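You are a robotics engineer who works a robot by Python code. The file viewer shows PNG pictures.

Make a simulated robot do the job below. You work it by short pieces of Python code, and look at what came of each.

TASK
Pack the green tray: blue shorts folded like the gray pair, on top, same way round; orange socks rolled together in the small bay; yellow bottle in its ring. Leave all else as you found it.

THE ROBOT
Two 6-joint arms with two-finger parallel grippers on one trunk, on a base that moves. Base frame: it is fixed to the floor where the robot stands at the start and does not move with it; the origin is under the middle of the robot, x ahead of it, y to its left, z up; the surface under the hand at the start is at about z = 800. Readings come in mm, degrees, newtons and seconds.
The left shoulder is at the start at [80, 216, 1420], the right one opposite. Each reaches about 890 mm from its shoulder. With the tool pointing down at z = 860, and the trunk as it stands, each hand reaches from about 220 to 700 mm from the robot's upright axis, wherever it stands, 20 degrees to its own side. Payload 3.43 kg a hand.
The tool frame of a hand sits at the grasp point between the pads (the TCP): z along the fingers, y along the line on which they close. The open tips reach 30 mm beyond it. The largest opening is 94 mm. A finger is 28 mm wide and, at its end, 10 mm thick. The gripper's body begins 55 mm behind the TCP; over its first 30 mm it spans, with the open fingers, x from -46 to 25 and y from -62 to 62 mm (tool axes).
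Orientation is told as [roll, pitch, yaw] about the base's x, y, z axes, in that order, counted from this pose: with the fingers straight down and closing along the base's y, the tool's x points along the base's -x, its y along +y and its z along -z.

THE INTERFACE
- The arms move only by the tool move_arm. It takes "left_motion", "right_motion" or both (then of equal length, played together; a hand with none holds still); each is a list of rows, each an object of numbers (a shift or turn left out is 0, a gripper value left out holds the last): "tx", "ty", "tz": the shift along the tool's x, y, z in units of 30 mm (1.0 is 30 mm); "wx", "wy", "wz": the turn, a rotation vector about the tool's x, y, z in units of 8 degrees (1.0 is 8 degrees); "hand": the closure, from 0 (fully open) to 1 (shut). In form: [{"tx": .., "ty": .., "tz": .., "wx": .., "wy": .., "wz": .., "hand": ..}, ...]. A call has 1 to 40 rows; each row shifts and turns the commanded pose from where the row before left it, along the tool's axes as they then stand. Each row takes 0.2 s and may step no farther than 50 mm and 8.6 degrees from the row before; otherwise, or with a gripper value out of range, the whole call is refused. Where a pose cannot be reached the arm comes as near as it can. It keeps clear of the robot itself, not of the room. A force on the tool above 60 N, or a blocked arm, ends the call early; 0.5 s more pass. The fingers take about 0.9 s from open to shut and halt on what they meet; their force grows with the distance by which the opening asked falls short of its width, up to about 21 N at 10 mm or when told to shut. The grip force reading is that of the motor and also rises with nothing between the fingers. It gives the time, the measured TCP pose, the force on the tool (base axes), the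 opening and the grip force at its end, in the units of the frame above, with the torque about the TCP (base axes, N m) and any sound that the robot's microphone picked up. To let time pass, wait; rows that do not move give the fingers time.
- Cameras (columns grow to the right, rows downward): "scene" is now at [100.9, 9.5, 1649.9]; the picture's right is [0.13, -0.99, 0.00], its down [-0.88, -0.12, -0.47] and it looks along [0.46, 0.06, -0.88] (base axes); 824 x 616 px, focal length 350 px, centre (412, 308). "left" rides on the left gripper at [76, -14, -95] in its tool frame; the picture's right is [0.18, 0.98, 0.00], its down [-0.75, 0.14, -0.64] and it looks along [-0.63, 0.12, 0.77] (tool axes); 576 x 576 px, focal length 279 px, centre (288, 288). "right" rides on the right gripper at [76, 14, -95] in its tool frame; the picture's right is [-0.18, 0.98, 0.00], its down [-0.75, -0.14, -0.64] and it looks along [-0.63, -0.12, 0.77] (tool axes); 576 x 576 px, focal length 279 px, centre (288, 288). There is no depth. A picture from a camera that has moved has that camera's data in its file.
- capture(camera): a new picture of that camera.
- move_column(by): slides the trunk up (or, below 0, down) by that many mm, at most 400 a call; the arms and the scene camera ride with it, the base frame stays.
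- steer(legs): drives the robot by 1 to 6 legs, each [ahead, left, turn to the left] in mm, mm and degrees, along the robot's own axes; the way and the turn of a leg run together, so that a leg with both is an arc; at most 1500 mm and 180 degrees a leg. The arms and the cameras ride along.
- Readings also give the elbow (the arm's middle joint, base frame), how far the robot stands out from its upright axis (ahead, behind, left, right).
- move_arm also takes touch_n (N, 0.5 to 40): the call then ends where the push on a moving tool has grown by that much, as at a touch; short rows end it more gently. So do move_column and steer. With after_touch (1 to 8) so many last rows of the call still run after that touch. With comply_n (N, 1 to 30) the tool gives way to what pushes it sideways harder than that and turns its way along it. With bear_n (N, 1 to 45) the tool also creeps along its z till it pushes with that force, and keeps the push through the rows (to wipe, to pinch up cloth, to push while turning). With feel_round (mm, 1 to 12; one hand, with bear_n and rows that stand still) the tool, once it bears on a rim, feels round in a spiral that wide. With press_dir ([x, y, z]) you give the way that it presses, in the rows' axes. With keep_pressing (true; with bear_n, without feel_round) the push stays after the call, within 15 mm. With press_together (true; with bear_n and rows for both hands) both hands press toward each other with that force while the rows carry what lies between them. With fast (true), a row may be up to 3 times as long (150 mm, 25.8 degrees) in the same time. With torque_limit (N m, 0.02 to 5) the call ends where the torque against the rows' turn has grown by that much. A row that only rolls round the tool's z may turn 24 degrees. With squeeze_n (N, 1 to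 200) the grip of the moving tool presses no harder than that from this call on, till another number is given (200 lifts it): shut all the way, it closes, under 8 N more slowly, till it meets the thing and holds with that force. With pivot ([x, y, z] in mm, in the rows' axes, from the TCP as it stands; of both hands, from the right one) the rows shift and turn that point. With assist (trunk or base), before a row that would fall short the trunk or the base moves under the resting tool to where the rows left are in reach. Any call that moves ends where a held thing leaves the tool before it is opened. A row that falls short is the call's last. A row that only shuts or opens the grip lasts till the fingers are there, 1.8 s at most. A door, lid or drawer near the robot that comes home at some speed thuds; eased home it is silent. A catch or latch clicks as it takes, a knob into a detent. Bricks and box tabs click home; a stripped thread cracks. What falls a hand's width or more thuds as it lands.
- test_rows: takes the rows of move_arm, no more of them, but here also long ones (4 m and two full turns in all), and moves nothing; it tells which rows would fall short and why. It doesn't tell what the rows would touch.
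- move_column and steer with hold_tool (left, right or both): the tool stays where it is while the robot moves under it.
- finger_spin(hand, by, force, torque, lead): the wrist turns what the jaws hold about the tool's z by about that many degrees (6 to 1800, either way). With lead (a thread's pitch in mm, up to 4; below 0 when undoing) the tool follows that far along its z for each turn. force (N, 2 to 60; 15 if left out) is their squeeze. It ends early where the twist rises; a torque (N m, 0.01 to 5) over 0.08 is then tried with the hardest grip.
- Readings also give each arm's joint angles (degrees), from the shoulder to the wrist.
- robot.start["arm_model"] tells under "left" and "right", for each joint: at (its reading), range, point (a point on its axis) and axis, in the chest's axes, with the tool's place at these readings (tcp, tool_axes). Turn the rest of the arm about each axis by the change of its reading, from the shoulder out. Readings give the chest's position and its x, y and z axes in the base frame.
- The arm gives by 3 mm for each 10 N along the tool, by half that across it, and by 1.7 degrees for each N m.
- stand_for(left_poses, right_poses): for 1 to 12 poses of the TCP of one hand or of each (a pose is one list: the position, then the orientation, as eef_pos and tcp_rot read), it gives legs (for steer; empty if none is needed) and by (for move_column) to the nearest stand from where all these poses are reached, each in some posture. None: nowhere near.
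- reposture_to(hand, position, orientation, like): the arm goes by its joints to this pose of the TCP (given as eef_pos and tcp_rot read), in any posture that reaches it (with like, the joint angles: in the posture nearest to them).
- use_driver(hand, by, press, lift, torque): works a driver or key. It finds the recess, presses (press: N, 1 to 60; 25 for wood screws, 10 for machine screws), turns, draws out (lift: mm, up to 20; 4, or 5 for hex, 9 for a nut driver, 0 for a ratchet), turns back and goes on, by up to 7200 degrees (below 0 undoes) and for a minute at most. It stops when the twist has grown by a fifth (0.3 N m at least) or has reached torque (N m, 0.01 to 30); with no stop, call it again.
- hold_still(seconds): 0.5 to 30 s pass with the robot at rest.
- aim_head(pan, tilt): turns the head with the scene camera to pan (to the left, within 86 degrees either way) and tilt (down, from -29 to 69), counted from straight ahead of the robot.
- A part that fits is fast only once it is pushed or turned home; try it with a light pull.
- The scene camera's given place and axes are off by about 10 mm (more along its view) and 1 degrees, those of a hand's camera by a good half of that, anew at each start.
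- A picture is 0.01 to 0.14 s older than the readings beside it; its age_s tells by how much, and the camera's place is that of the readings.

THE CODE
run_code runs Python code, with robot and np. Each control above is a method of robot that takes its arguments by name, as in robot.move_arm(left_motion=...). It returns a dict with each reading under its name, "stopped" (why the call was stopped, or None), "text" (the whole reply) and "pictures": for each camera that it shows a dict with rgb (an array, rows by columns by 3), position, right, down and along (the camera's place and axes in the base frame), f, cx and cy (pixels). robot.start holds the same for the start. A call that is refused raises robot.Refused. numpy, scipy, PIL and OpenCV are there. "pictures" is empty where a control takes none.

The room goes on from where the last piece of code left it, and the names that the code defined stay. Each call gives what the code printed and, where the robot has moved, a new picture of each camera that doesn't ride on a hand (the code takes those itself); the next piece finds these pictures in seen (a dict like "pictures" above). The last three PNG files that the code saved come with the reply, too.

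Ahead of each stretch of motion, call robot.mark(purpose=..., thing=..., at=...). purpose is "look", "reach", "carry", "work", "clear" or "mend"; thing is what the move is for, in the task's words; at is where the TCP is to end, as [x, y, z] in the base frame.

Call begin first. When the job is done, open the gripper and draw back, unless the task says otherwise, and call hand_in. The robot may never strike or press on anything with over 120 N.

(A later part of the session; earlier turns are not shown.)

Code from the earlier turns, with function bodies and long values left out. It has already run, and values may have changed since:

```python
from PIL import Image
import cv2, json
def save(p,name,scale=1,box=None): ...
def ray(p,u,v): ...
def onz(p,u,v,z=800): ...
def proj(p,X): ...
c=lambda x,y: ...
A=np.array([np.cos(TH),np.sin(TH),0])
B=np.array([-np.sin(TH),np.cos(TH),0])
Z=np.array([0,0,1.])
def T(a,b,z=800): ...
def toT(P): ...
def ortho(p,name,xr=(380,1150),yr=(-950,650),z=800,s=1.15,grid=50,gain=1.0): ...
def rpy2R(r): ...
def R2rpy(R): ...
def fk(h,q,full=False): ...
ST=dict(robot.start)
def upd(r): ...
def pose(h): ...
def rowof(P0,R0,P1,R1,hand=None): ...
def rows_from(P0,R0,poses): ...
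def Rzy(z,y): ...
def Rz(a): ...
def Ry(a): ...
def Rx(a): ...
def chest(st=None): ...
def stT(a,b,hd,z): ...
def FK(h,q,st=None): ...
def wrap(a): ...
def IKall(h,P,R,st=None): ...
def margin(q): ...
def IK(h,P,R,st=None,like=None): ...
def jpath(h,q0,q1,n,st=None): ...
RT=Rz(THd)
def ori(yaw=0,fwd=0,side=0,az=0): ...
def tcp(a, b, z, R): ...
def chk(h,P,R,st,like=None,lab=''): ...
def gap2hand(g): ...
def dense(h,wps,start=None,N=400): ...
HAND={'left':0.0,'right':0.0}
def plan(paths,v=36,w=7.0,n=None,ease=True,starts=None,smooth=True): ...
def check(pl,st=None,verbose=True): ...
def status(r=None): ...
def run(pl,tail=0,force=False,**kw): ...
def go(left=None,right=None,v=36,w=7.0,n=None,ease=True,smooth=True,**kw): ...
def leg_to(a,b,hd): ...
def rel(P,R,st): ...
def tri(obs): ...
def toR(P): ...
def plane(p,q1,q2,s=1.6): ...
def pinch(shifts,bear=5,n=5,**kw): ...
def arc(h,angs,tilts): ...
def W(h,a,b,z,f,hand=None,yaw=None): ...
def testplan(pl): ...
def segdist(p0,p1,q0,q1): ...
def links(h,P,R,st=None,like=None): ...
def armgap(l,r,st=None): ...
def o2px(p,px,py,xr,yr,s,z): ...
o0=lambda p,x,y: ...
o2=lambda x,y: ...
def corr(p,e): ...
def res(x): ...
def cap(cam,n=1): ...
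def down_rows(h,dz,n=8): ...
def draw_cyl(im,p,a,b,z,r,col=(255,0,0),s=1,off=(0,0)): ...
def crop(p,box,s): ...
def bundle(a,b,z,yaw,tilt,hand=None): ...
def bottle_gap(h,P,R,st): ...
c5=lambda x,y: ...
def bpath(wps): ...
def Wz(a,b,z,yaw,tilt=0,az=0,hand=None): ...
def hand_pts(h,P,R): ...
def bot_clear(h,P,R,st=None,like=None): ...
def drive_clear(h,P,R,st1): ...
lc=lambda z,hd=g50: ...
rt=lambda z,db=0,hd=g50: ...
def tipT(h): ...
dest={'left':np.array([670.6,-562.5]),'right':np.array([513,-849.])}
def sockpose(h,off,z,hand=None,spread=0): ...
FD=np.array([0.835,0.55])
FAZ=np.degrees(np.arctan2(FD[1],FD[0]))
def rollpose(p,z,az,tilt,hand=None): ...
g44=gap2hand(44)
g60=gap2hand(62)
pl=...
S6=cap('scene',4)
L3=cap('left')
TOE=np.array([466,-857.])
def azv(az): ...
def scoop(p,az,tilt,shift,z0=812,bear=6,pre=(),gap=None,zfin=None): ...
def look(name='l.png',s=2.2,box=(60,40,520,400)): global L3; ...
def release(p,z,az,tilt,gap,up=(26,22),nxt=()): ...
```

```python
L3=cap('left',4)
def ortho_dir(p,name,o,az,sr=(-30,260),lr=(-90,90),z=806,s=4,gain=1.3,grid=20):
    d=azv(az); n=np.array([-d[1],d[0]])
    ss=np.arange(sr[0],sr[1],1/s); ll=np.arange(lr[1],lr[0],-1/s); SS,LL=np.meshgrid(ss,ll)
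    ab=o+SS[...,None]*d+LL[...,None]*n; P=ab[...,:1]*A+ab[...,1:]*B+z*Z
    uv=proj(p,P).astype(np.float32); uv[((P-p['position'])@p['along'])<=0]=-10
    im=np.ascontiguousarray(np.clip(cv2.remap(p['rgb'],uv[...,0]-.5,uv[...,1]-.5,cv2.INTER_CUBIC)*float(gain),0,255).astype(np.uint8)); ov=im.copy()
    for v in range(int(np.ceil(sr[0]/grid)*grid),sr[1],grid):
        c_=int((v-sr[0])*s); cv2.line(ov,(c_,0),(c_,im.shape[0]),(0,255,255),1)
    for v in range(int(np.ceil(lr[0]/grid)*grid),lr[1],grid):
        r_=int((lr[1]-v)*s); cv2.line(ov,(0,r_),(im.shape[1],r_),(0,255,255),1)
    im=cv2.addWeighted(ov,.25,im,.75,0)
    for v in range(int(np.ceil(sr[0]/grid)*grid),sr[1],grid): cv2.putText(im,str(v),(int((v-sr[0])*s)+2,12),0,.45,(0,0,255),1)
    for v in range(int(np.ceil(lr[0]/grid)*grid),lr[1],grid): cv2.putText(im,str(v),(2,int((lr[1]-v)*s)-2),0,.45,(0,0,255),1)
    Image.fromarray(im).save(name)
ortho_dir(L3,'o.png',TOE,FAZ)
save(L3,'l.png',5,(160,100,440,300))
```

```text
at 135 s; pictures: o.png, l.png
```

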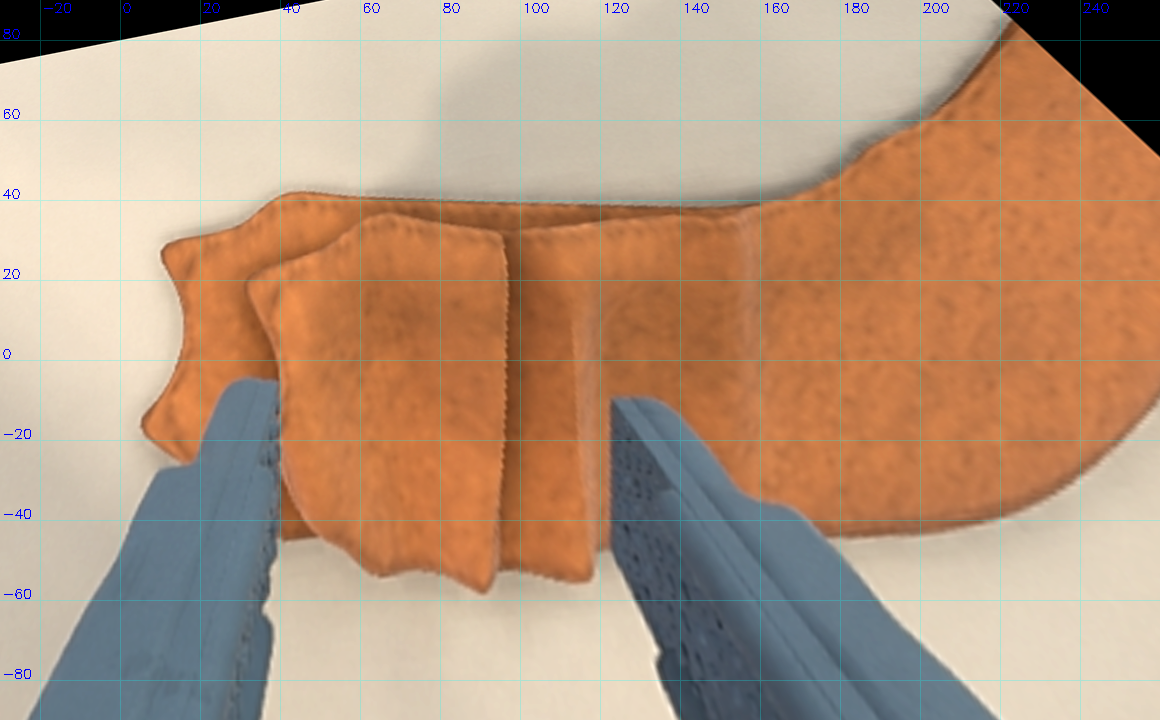

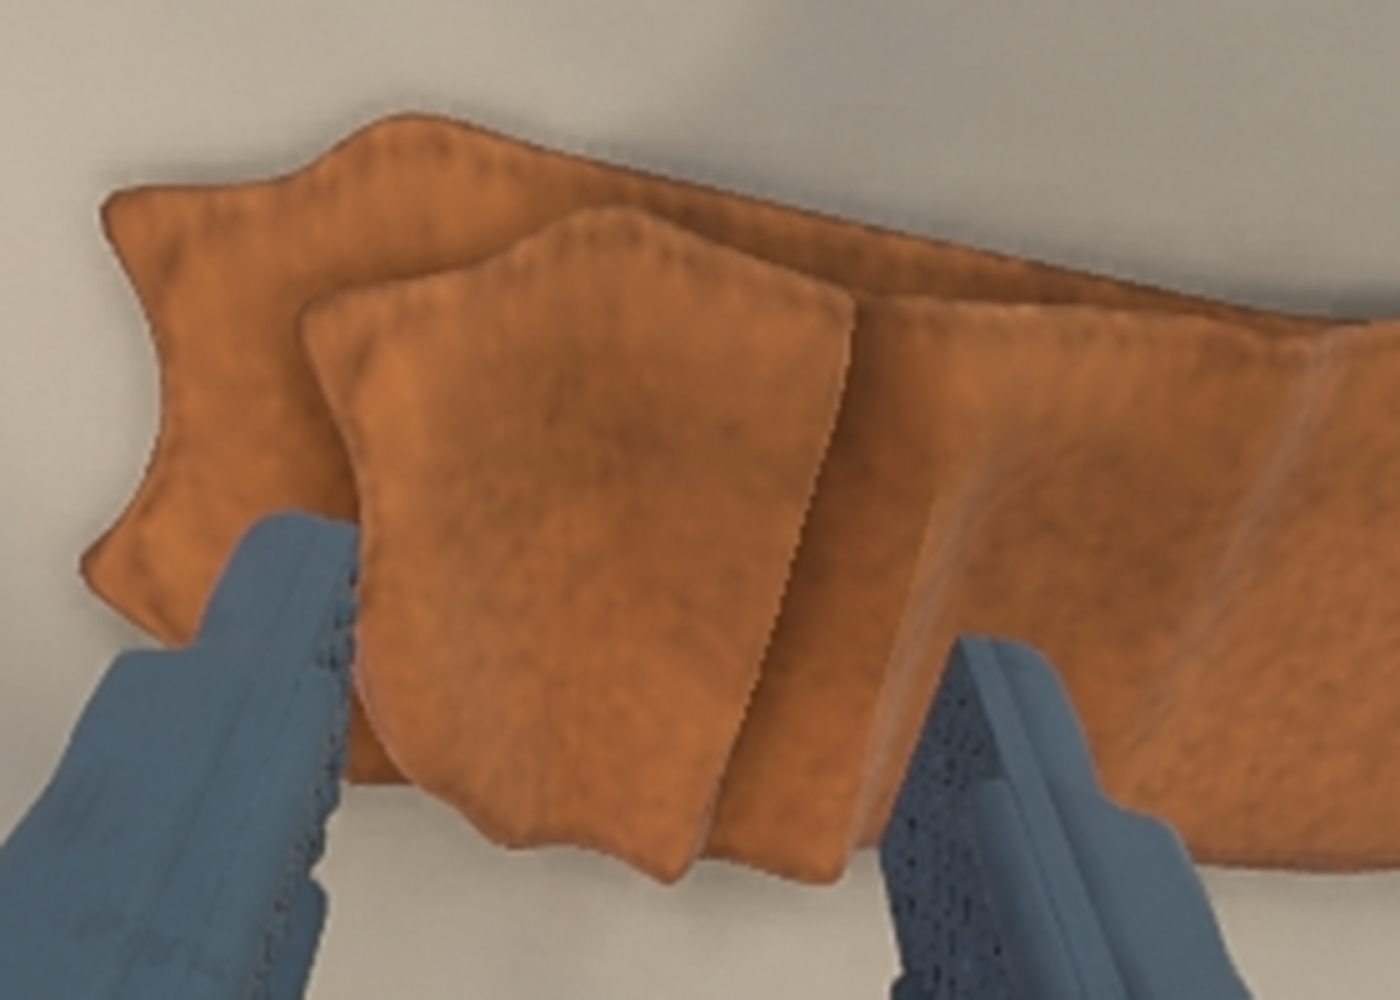

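```python
robot.mark(purpose='mend',thing='orange socks',at=rollpose(TOE+FD*78,805,FAZ,0)[0].tolist())
NF=np.array([-FD[1],FD[0]])
g67=gap2hand(67)
run(plan({'left':[rollpose(TOE+FD*89-NF*3,835,FAZ,1,g67),rollpose(TOE+FD*89-NF*3,811,FAZ,0,g67)]},v=22))
r=upd(robot.move_arm(left_motion=down_rows('left',5,4),bear_n=4));status()
P,R=pose('left');t=R.T@(RT@np.r_[-FD*13,0])/30/4
rows=[dict(hand=float(g67*(1-min(1,(i+1)/4))),**(dict(tx=float(t[0]),ty=float(t[1]),tz=float(t[2])) if 1<=i<=4 else {})) for i in range(6)]
r=upd(robot.move_arm(left_motion=rows,bear_n=3));HAND['left']=0;status()
look('l1.png',1.8)
run(plan({'left':[rollpose(TOE+FD*76-NF*3,826,FAZ,0,0),rollpose(TOE+FD*30,835,FAZ,5,gap2hand(66))]},v=22))
look('l2.png',1.8);ortho_dir(L3,'o.png',TOE,FAZ)
```

```text
left rows 4 margin 7.6 min elbow z 1016 max dq 3 bad [] q end [-39, 17, 0, 85, 0, -102, -17]
left joints allow a turn about the tool's z of: [150.0, -190.0]
t 136.2 stop None | robot [ 107. -733.] -0.2 chest z 1353.4
  left tip [ 541.6 -811.3  810.8] z [ 0.  0. -1.] y [0.83 0.55 0.01] gap 67.2 gf 0.2 F [-0.5, -2.4, 0.9] q [-40, 17, 0, 85, 0, -102, -17]
  right tip [  511.  -1079.5   909.9] z [ 0.4   0.   -0.91] y [0.16 0.98 0.07] gap 44.3 gf 0.0 F [-1.5, -0.2, -1.2] q [29, -10, 0, 132, 12, -100, -16]
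t 137.2 stop None | robot [ 107. -733.] -0.2 chest z 1353.4
  left tip [ 541.7 -810.7  806.1] z [ 0.01  0.   -1.  ] y [0.83 0.55 0.01] gap 67.2 gf 0.0 F [-0.2, 0.3, 1.4] q [-40, 17, 0, 84, 0, -101, -17]
  right tip [  510.9 -1079.7   910. ] z [ 0.41  0.   -0.91] y [0.16 0.98 0.07] gap 44.3 gf 0.0 F [-1.4, 0.1, -1.3] q [29, -10, 0, 132, 12, -100, -16]
t 143.7 stop None | robot [ 107. -733.] -0.2 chest z 1353.4
  left tip [ 530.9 -817.5  805.4] z [-0.  0. -1.] y [ 0.83  0.55 -0.  ] gap 93.7 gf 0.2 F [1.2, -0.4, 4.0] q [-41, 16, 0, 85, 0, -101, -15]
  right tip [  510.9 -1079.6   910.1] z [ 0.41  0.   -0.91] y [0.16 0.98 0.07] gap 44.3 gf 0.0 F [-1.3, 0.1, -1.2] q [29, -10, 0, 132, 12, -100, -16]
left rows 5 margin 8.6 min elbow z 1011 max dq 3 bad [] q end [-49, 14, 0, 93, -5, -106, -9]
left joints allow a turn about the tool's z of: [160.0, -180.0]
t 145.1 stop None | robot [ 107. -733.] -0.2 chest z 1353.4
  left tip [ 491.2 -840.4  834.3] z [ 0.07  0.05 -1.  ] y [0.83 0.55 0.09] gap 66.4 gf 0.0 F [-0.1, 0.1, 0.6] q [-49, 14, 0, 93, -5, -106, -9]
  right tip [  511.  -1079.6   910. ] z [ 0.4   0.   -0.91] y [0.16 0.98 0.07] gap 44.3 gf 0.1 F [-1.4, 0.1, -1.1] q [29, -10, 0, 132, 12, -100, -16]
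at 145 s; pictures: scene, l1.png, l2.png, o.png
```

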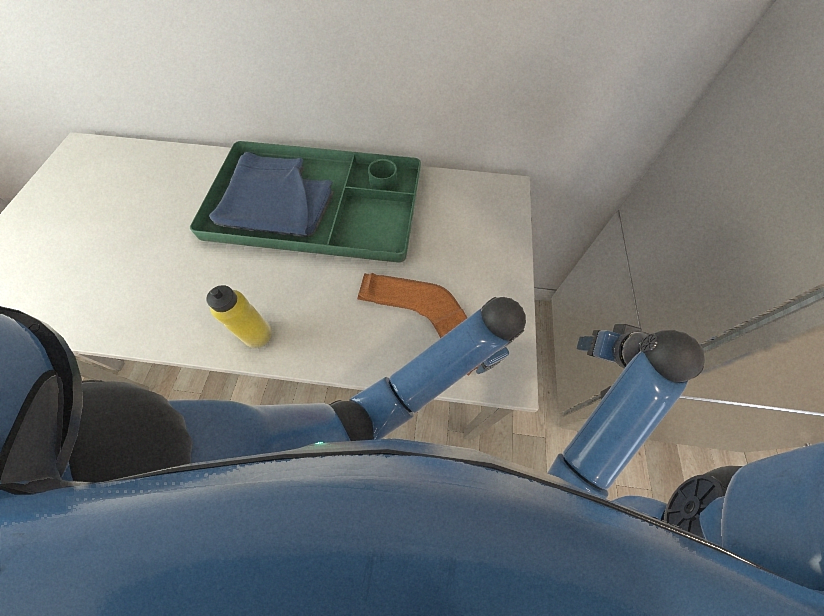

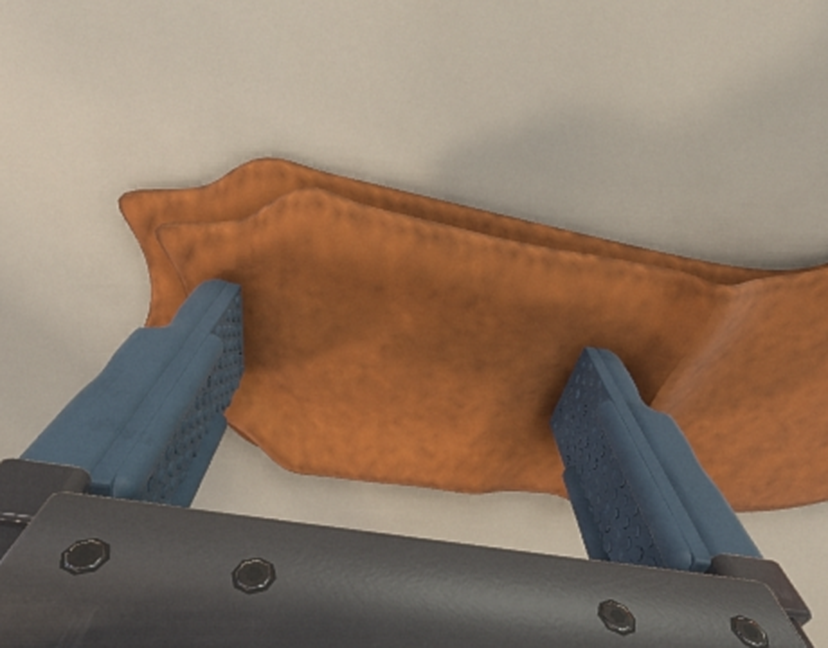

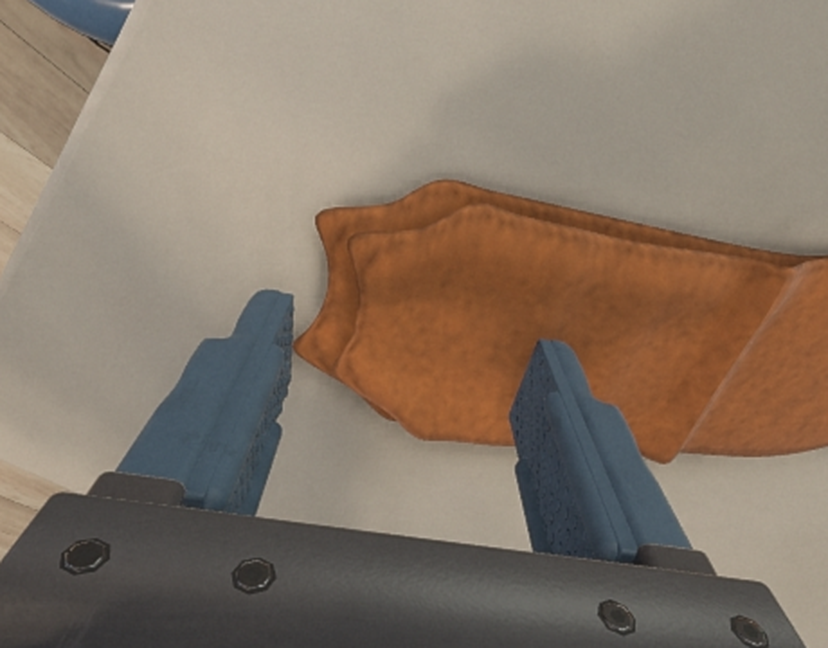

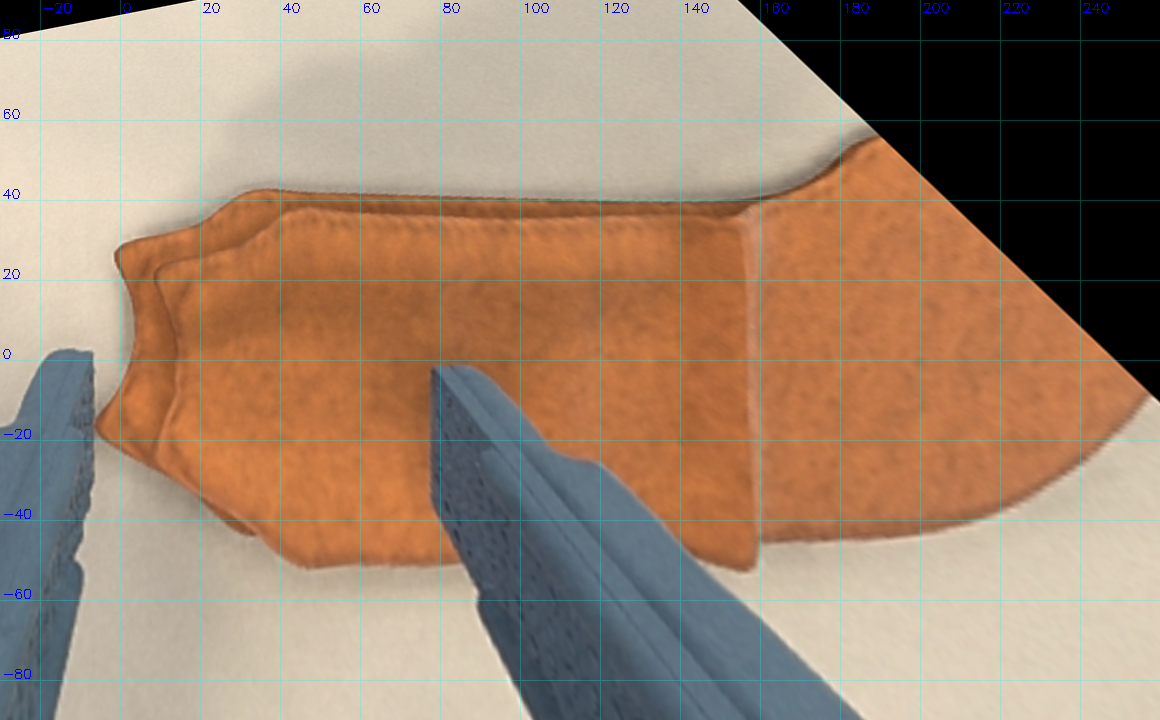

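```python
robot.mark(purpose='work',thing='orange socks',at=rollpose(TOE+FD*84,817,FAZ,0)[0].tolist())
scoop(TOE+FD*16,FAZ,5,26,gap=60)
look('l1.png',1.6)
run(plan({'left':[rollpose(TOE+FD*46,822,FAZ,-2),rollpose(TOE+FD*66,830,FAZ,-10),rollpose(TOE+FD*86,819,FAZ,-6)]},v=16))
look('l2.png',1.6)
```

```text
left rows 3 margin 9.5 min elbow z 1010 max dq 2 bad [] q end [-51, 13, 0, 90, -5, -103, -6]
left joints allow a turn about the tool's z of: [160.0, -170.0]
t 146.2 stop None | robot [ 107. -733.] -0.2 chest z 1353.4
  left tip [ 479.  -848.5  812.3] z [ 0.08  0.05 -1.  ] y [0.83 0.55 0.09] gap 61.4 gf 0.1 F [0.1, 0.3, 0.8] q [-51, 13, 0, 90, -6, -103, -6]
  right tip [  511.  -1079.6   910. ] z [ 0.41  0.   -0.91] y [0.16 0.98 0.07] gap 44.3 gf 0.0 F [-1.5, 0.1, -1.1] q [29, -10, 0, 132, 12, -100, -16]
t 147.4 stop None | robot [ 107. -733.] -0.2 chest z 1353.4
  left tip [ 479.1 -848.7  803.8] z [ 0.08  0.05 -1.  ] y [0.83 0.55 0.09] gap 61.2 gf 0.1 F [1.3, 1.7, 5.2] q [-51, 13, 0, 88, -5, -101, -6]
  right tip [  510.6 -1079.3   910. ] z [ 0.41  0.   -0.91] y [0.16 0.98 0.07] gap 44.3 gf 0.0 F [-1.6, 0.0, -1.4] q [29, -10, 0, 131, 12, -100, -16]
t 149.8 stop None | robot [ 107. -733.] -0.2 chest z 1353.4
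  left tip [ 500.6 -834.5  803.9] z [ 0.08  0.05 -1.  ] y [0.83 0.55 0.09] gap 6.3 gf 8.3 F [-0.8, -1.7, 6.0] q [-48, 14, 0, 88, -5, -101, -10]
  right tip [  510.7 -1079.6   910.1] z [ 0.41  0.   -0.91] y [0.16 0.98 0.07] gap 44.3 gf 0.1 F [-1.5, 0.0, -1.3] q [29, -10, 0, 132, 12, -100, -16]
left rows 6 margin 7.8 min elbow z 1011 max dq 5 bad [] q end [-37, 18, 0, 85, 6, -105, -18]
left joints allow a turn about the tool's z of: [150.0, -190.0]
t 151.4 stop None | robot [ 107. -733.] -0.2 chest z 1353.4
  left tip [ 538.2 -808.9  818.3] z [-0.09 -0.05 -0.99] y [ 0.83  0.54 -0.11] gap 6.2 gf 7.8 F [-0.1, -2.0, 0.6] q [-36, 18, 0, 85, 6, -105, -19]
  right tip [  510.9 -1079.6   910.1] z [ 0.41  0.   -0.91] y [0.16 0.98 0.07] gap 44.3 gf 0.0 F [-1.6, -0.2, -1.3] q [29, -10, 0, 132, 12, -100, -16]
at 152 s; pictures: scene, l1.png, l2.png
```

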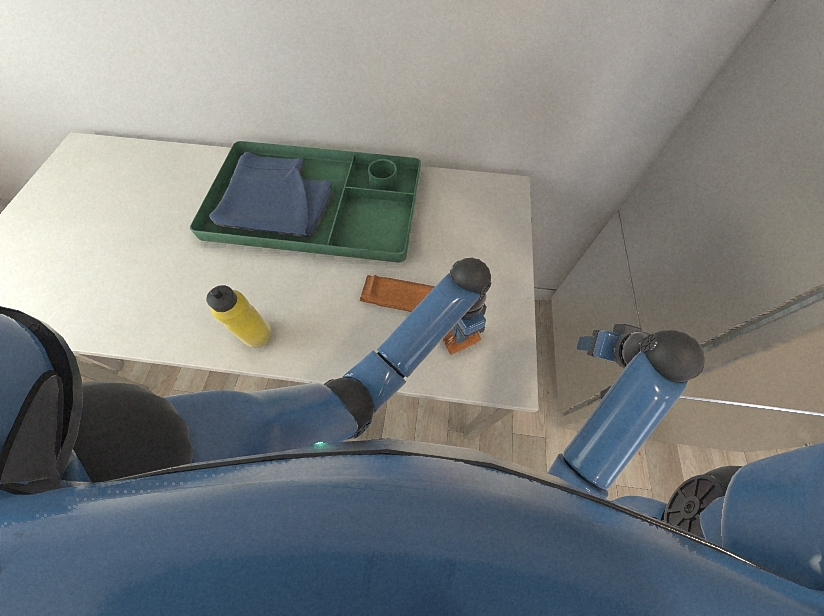

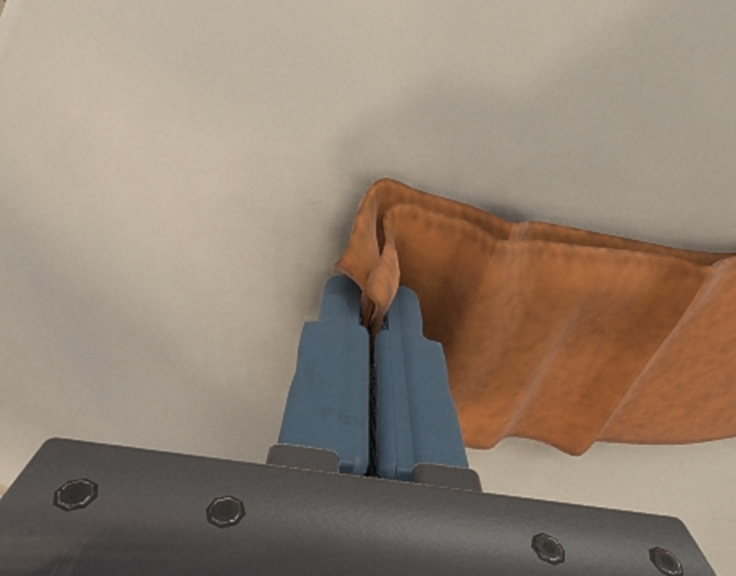

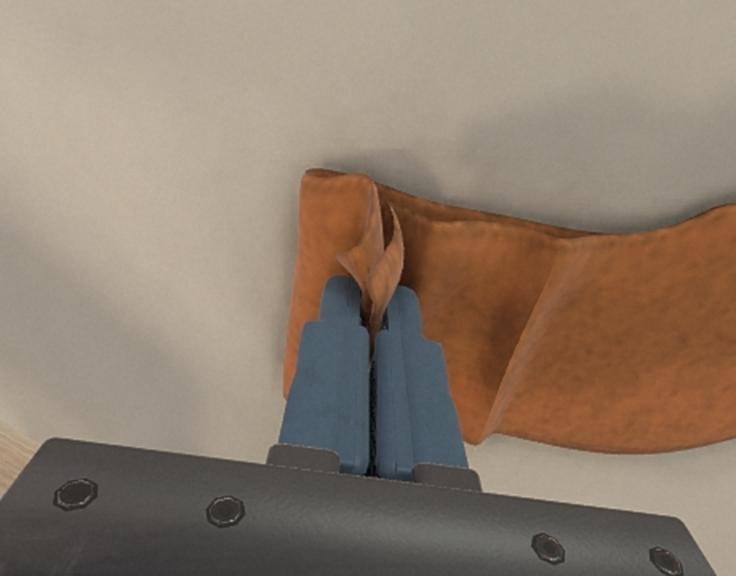

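```python
def open_rear(p_rear,zr,az,gap,tilt1,n=4,hold=2):
    """open with the rear pad's tip staying at p_rear, zr"""
    P0,R0=pose('left'); g0=ST['left_finger_gap']; d=azv(az)
    z0=RT.T@R0[:,2]; t0=np.degrees(np.arcsin(z0[:2]@d)); ps=[]
    for i in range(n+1):
        u=i/n; g=g0+(gap-g0)*u; tl=t0+(tilt1-t0)*u
        w=rollpose(p_rear+d*g/2*np.cos(np.radians(tl)),zr+g/2*np.sin(np.radians(tl)),az,tl)
        ps.append((w[0],w[1],gap2hand(g0+(gap-g0)*min(1,(i+1)/n))))
    return ps
ps=open_rear(TOE+FD*83,818,FAZ,56,8)
P,R,hd=ps[-1]
ps+=[(P-Z*5,R,hd),(P-Z*9.5,R,hd),(P-Z*9.5,R,hd)]
run({'left':ps})
look('l1.png',1.6)
run(plan({'left':[(P+Z*18,R,hd),rollpose(TOE+FD*75,848,FAZ,8,gap2hand(66))]},v=18))
look('l2.png',1.8);ortho_dir(L3,'o.png',TOE,FAZ,z=810)
```

```text
left rows 8 margin 10.6 min elbow z 1015 max dq 3 bad [] q end [-41, 16, 0, 86, -8, -100, -17]
left joints allow a turn about the tool's z of: [150.0, -190.0]
t 153.2 stop None | robot [ 107. -733.] -0.2 chest z 1353.5
  left tip [ 558.5 -797.2  813.6] z [ 0.11  0.07 -0.99] y [0.83 0.54 0.14] gap 56.4 gf 0.0 F [-1.2, -1.0, 5.1] q [-40, 16, 0, 86, -8, -100, -17]
  right tip [  510.8 -1079.6   910.2] z [ 0.41  0.   -0.91] y [0.16 0.98 0.07] gap 44.3 gf 0.0 F [-1.5, -0.4, -1.0] q [29, -10, 0, 132, 12, -100, -16]
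left rows 5 margin 8.1 min elbow z 1014 max dq 3 bad [] q end [-45, 15, 0, 93, -8, -107, -14]
left joints allow a turn about the tool's z of: [150.0, -180.0]
t 154.7 stop None | robot [ 107. -733.] -0.2 chest z 1353.4
  left tip [ 527.7 -815.8  846.2] z [ 0.12  0.08 -0.99] y [0.83 0.54 0.14] gap 65.6 gf 0.1 F [0.8, -0.7, 1.0] q [-45, 15, 0, 93, -8, -107, -14]
  right tip [  510.9 -1079.6   910.1] z [ 0.41  0.   -0.91] y [0.16 0.98 0.07] gap 44.3 gf 0.1 F [-1.6, -0.3, -1.1] q [29, -10, 0, 132, 12, -100, -16]
at 155 s; pictures: scene, l1.png, l2.png, o.png
```

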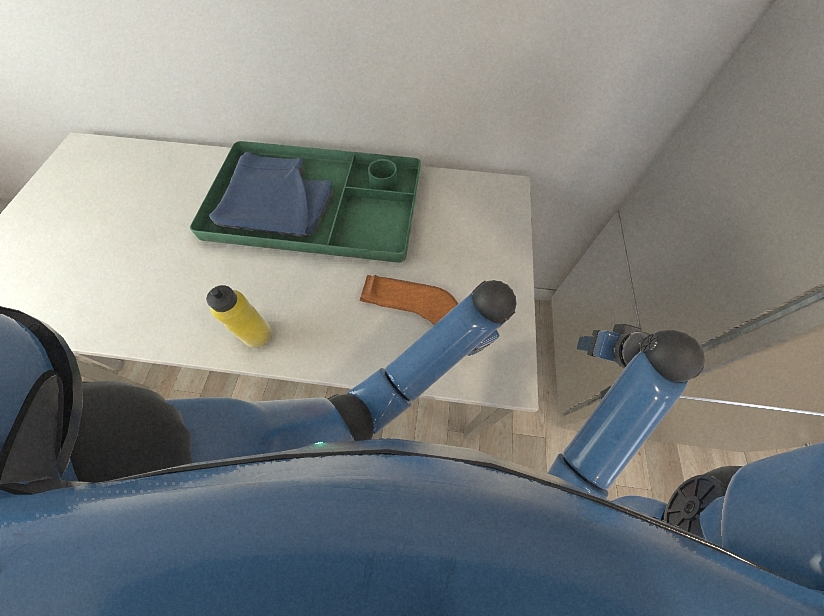

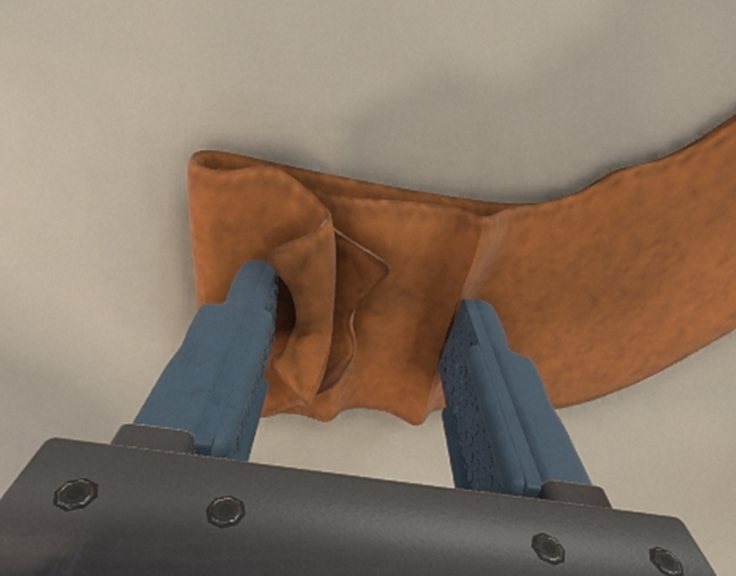

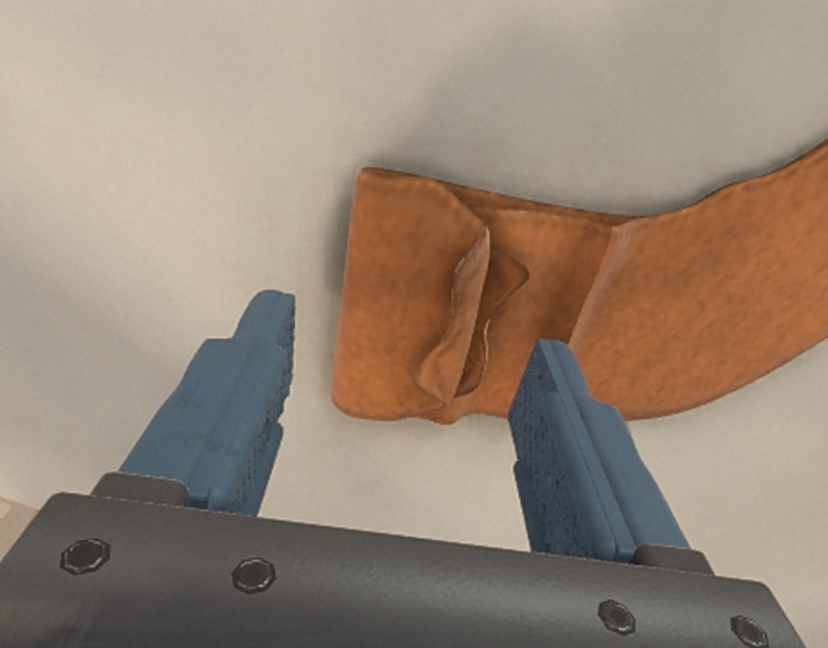

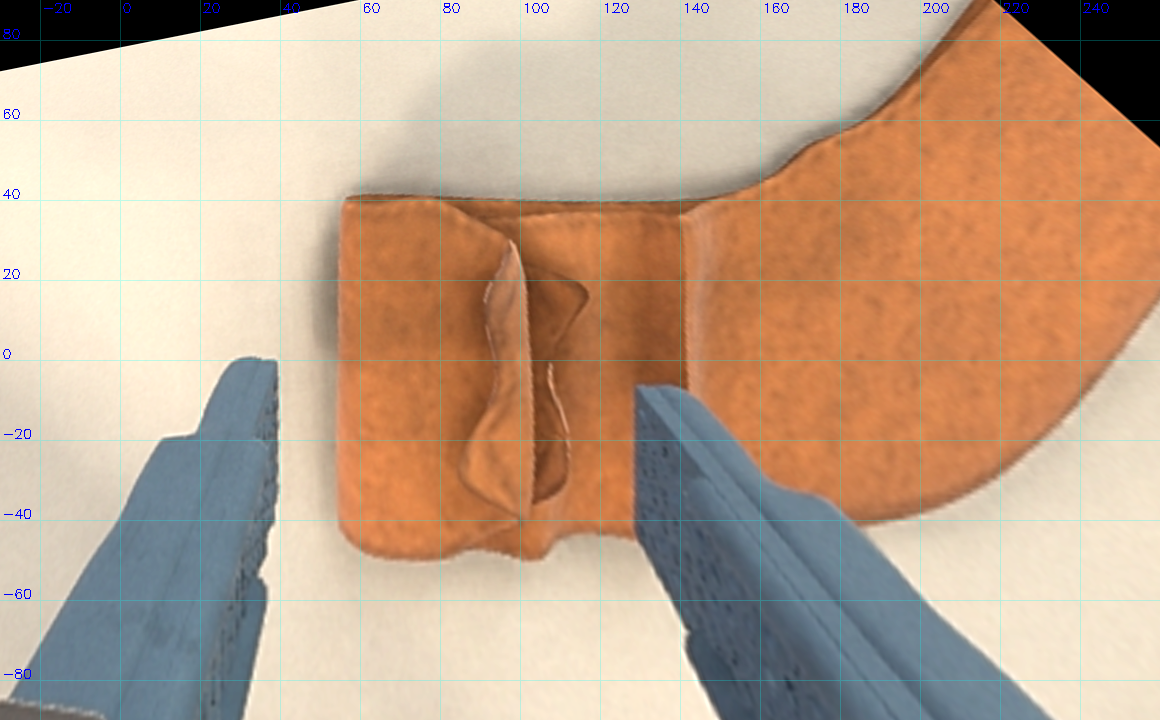

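```python
def pinch(shifts,bear=5,n=6,delay=0.4,**kw):
    rows={}
    for h,d in shifts.items():
        P,R=pose(h); t=R.T@(RT@np.array(d,float))/30; h0=HAND[h]; rs=[]; prev=0
        for i in range(n+1):
            u=np.clip((i+1-delay)/n,0,1); dt=t*(u-prev); prev=u
            rs.append(dict(hand=float(min(1,h0+(1-h0)*(i+1)/n)),tx=float(dt[0]),ty=float(dt[1]),tz=float(dt[2])))
        rows[h+'_motion']=rs+[dict(hand=1.0)]*2; HAND[h]=1.0
    r=upd(robot.move_arm(**rows,**({'bear_n':bear} if bear else {}),**kw)); status(); return r
robot.mark(purpose='work',thing='orange socks',at=rollpose(TOE+FD*128,824,FAZ,0)[0].tolist())
g58=gap2hand(58)
run(plan({'left':[rollpose(TOE+FD*44-NF*3,826,FAZ,7,g58),rollpose(TOE+FD*48-NF*3,816,FAZ,7,g58),rollpose(TOE+FD*72-NF*3,813,FAZ,7,g58)]},v=14))
look('l1.png',1.6)
r=upd(robot.move_arm(left_motion=down_rows('left',7,5),bear_n=6));status()
look('l2.png',1.6)
```

```text
left rows 7 margin 8.5 min elbow z 1012 max dq 2 bad [] q end [-45, 15, 0, 88, -7, -101, -13]
left joints allow a turn about the tool's z of: [160.0, -180.0]
t 156.5 stop None | robot [ 107. -733.] -0.2 chest z 1353.4
  left tip [ 528.4 -819.4  813. ] z [ 0.1   0.07 -0.99] y [0.83 0.55 0.13] gap 57.6 gf 0.0 F [-0.4, -1.0, 2.4] q [-45, 15, 0, 88, -7, -101, -13]
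  right tip [  511.  -1079.5   910. ] z [ 0.41  0.   -0.91] y [0.16 0.98 0.07] gap 44.3 gf 0.1 F [-1.6, -0.3, -1.1] q [29, -10, 0, 132, 12, -100, -16]
t 157.9 stop None | robot [ 107. -733.] -0.2 chest z 1353.4
  left tip [ 528.2 -819.7  806. ] z [ 0.11  0.07 -0.99] y [0.83 0.55 0.13] gap 57.6 gf 0.1 F [0.1, -1.8, 3.2] q [-45, 15, 0, 87, -7, -100, -13]
  right tip [  510.8 -1079.6   910.1] z [ 0.41  0.   -0.91] y [0.16 0.98 0.07] gap 44.3 gf 0.1 F [-1.6, -0.3, -1.2] q [29, -10, 0, 132, 12, -100, -16]
at 158 s; pictures: scene, l1.png, l2.png
```

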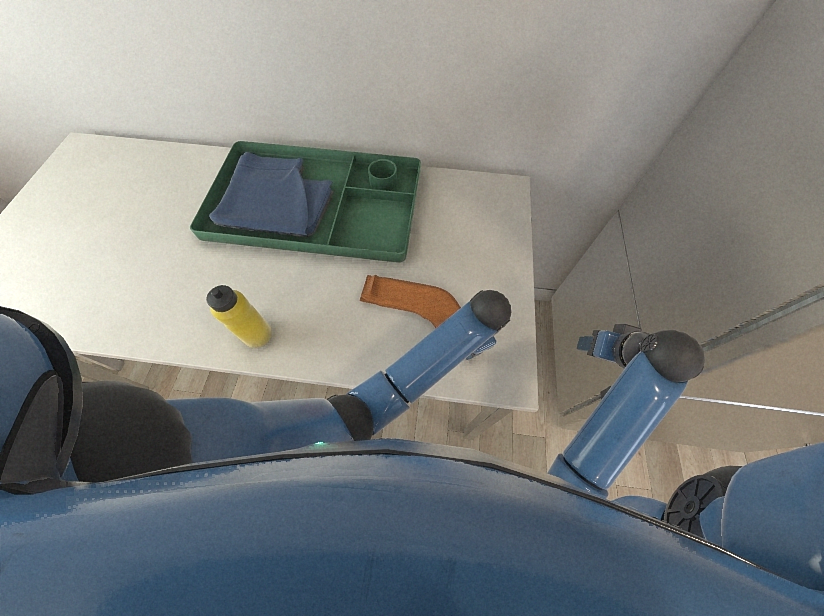

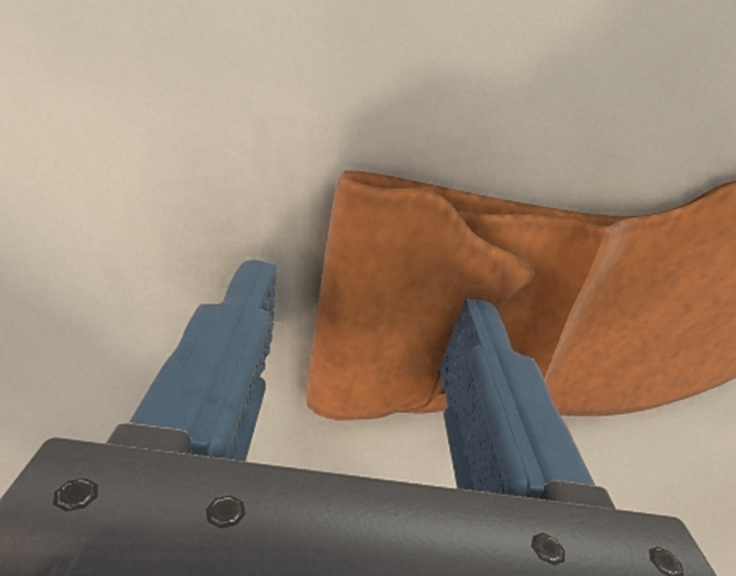

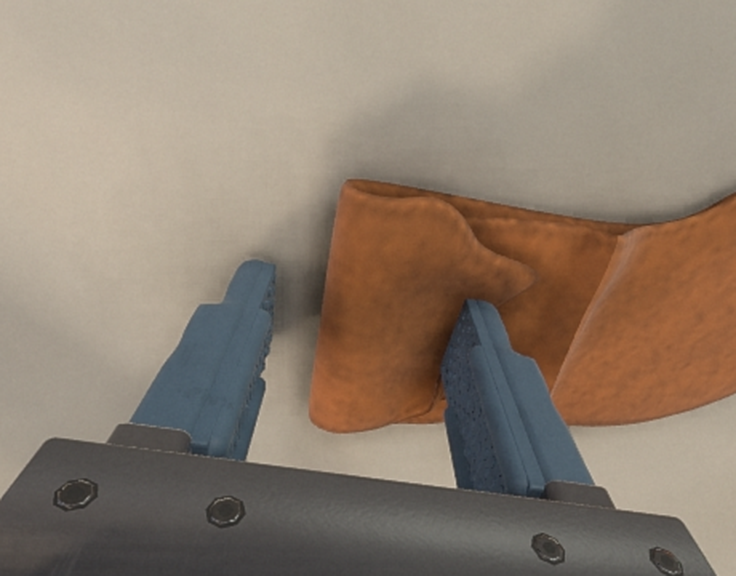

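```python
d=FD*23
pinch({'left':(d[0],d[1],-3)},bear=5)
look('l1.png',2.2)
```

```text
t 159.9 stop None | robot [ 107. -733.] -0.2 chest z 1353.4
  left tip [ 546.4 -808.1  807.9] z [ 0.1   0.07 -0.99] y [0.83 0.55 0.12] gap 7.6 gf 13.4 F [-1.4, -0.7, 5.3] q [-42, 16, 0, 86, -7, -100, -15]
  right tip [  510.5 -1079.7   910.2] z [ 0.41  0.   -0.91] y [0.16 0.98 0.07] gap 44.3 gf 0.2 F [-1.5, -0.3, -1.2] q [29, -10, 0, 132, 12, -100, -16]
at 160 s; pictures: scene, l1.png
```

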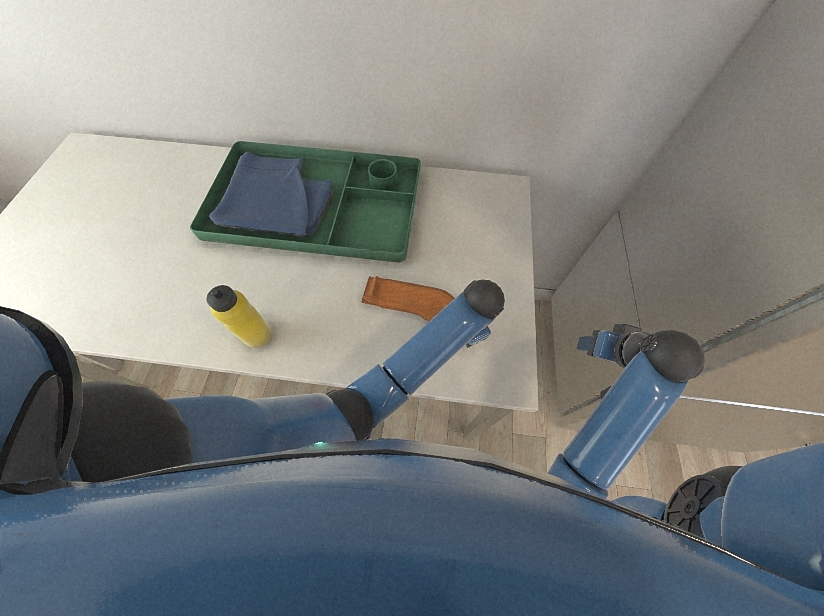

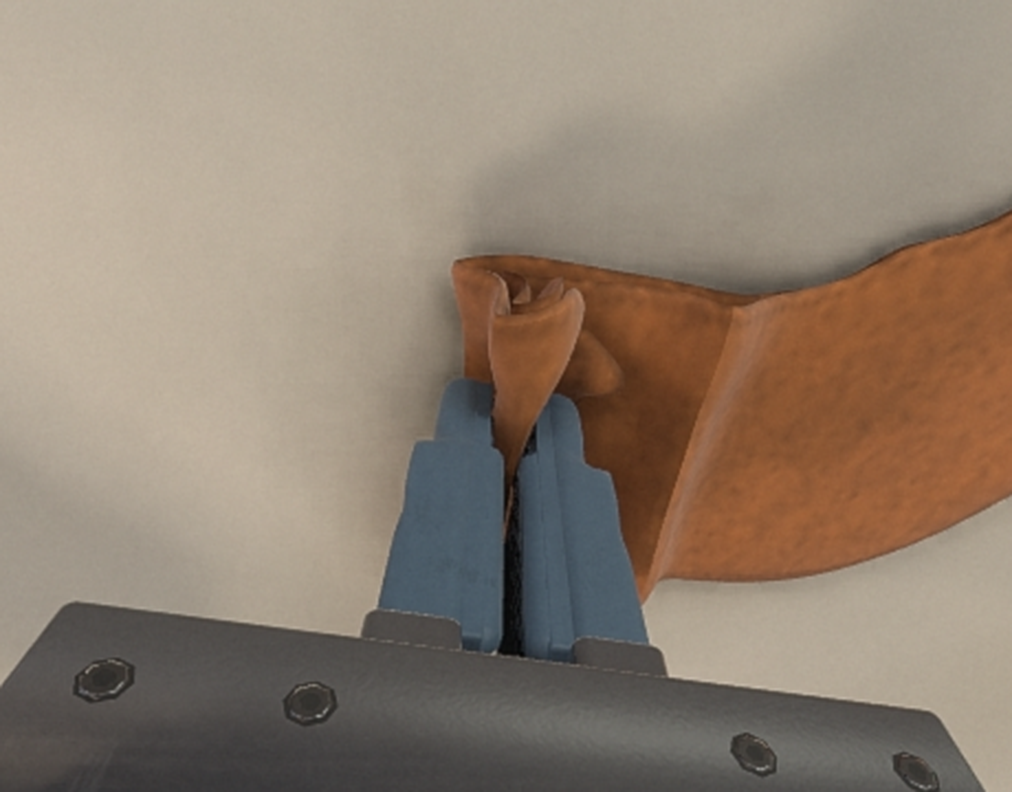

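```python
L3=cap('left',8);im=Image.fromarray(np.clip(L3['rgb']*1.5,0,255).astype(np.uint8)).crop((240,135,380,275)).resize((1260,1260),Image.LANCZOS);im.save('l.png')
R3=cap('right',2);save(R3,'r.png',1.2)
```

```text
at 160 s; pictures: l.png, r.png
```

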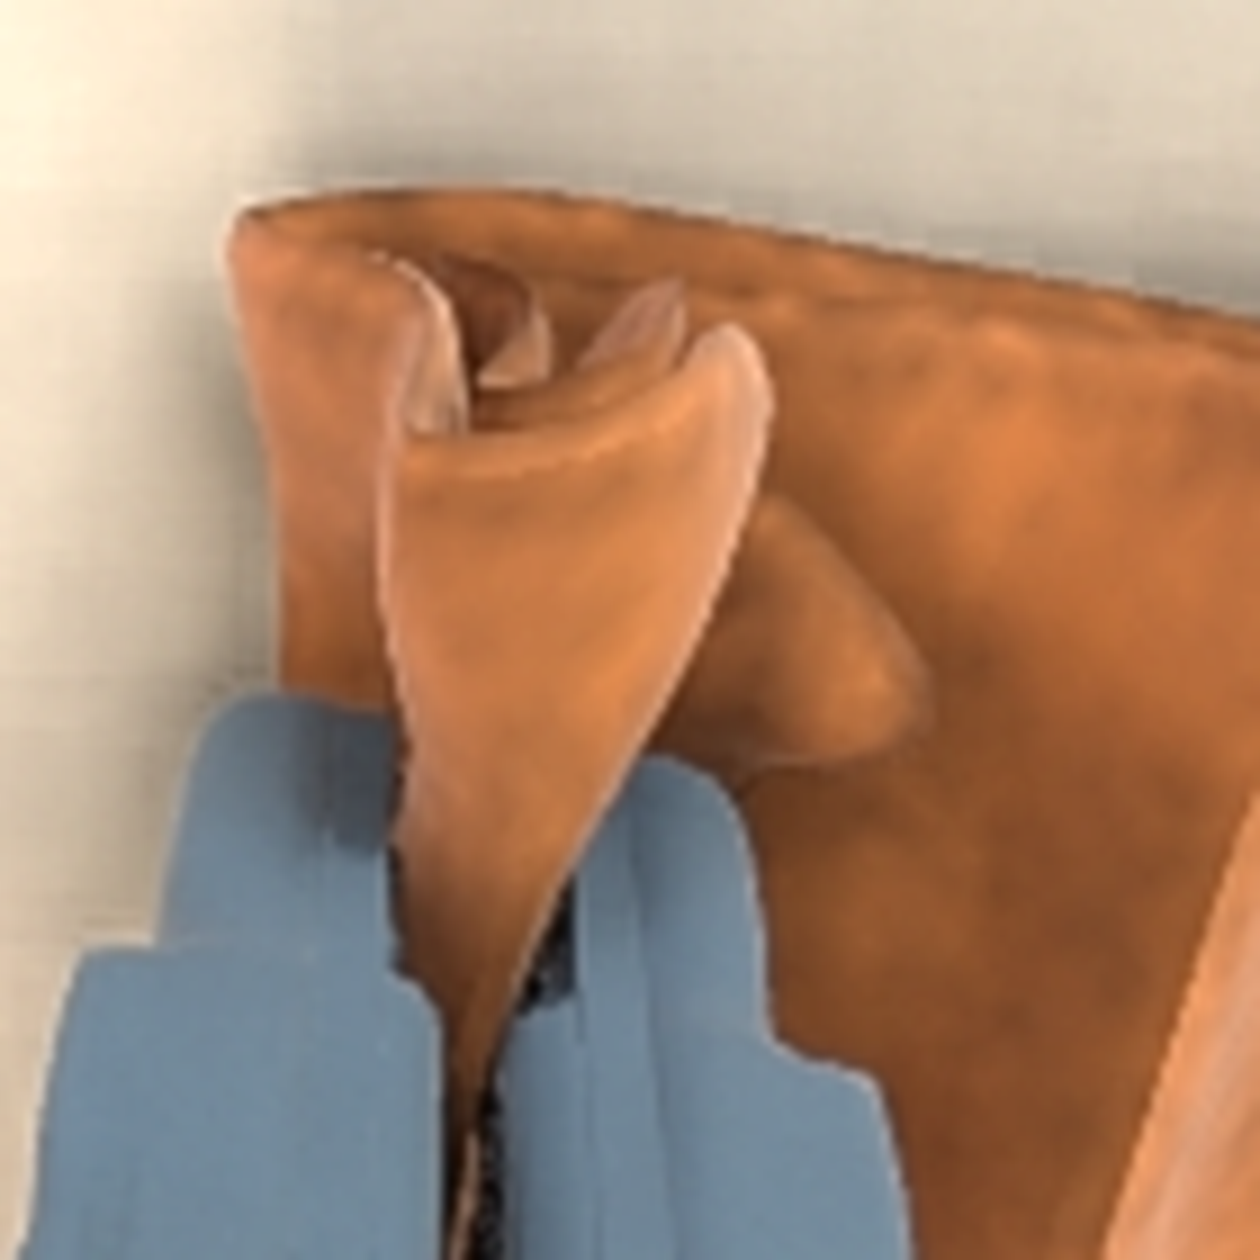

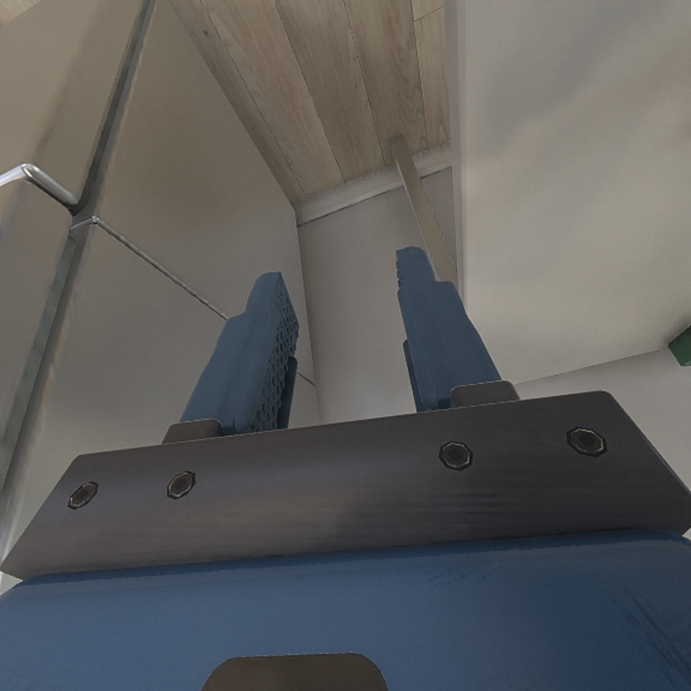

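```python
def fp(s,z,tilt,l=-3,hand=None): return rollpose(TOE+FD*s+NF*l,z,FAZ,tilt,hand)
run(plan({'left':[fp(95,826,-4),fp(104,833,-22),fp(120,827,-34),fp(130,822,-30)]},v=12))
L3=cap('left',4);Image.fromarray(np.clip(L3['rgb']*1.4,0,255).astype(np.uint8)).crop((200,90,460,310)).resize((1040,880),Image.LANCZOS).save('l.png')
```

```text
left rows 9 margin 5.9 min elbow z 1016 max dq 8 bad [] q end [-23, 29, 0, 62, 26, -107, -29]
left joints allow a turn about the tool's z of: [140.0, -200.0]
t 162.2 stop None | robot [ 107. -733.] -0.2 chest z 1353.4
  left tip [ 577.2 -787.   821.4] z [-0.42 -0.27 -0.86] y [ 0.72  0.47 -0.5 ] gap 7.3 gf 13.5 F [-2.3, -2.3, 1.1] q [-22, 30, 0, 61, 26, -107, -30]
  right tip [  510.8 -1079.7   910. ] z [ 0.41  0.   -0.91] y [0.16 0.98 0.07] gap 44.3 gf 0.1 F [-1.6, -0.4, -1.0] q [29, -10, 0, 132, 12, -100, -16]
at 162 s; pictures: scene, l.png
```

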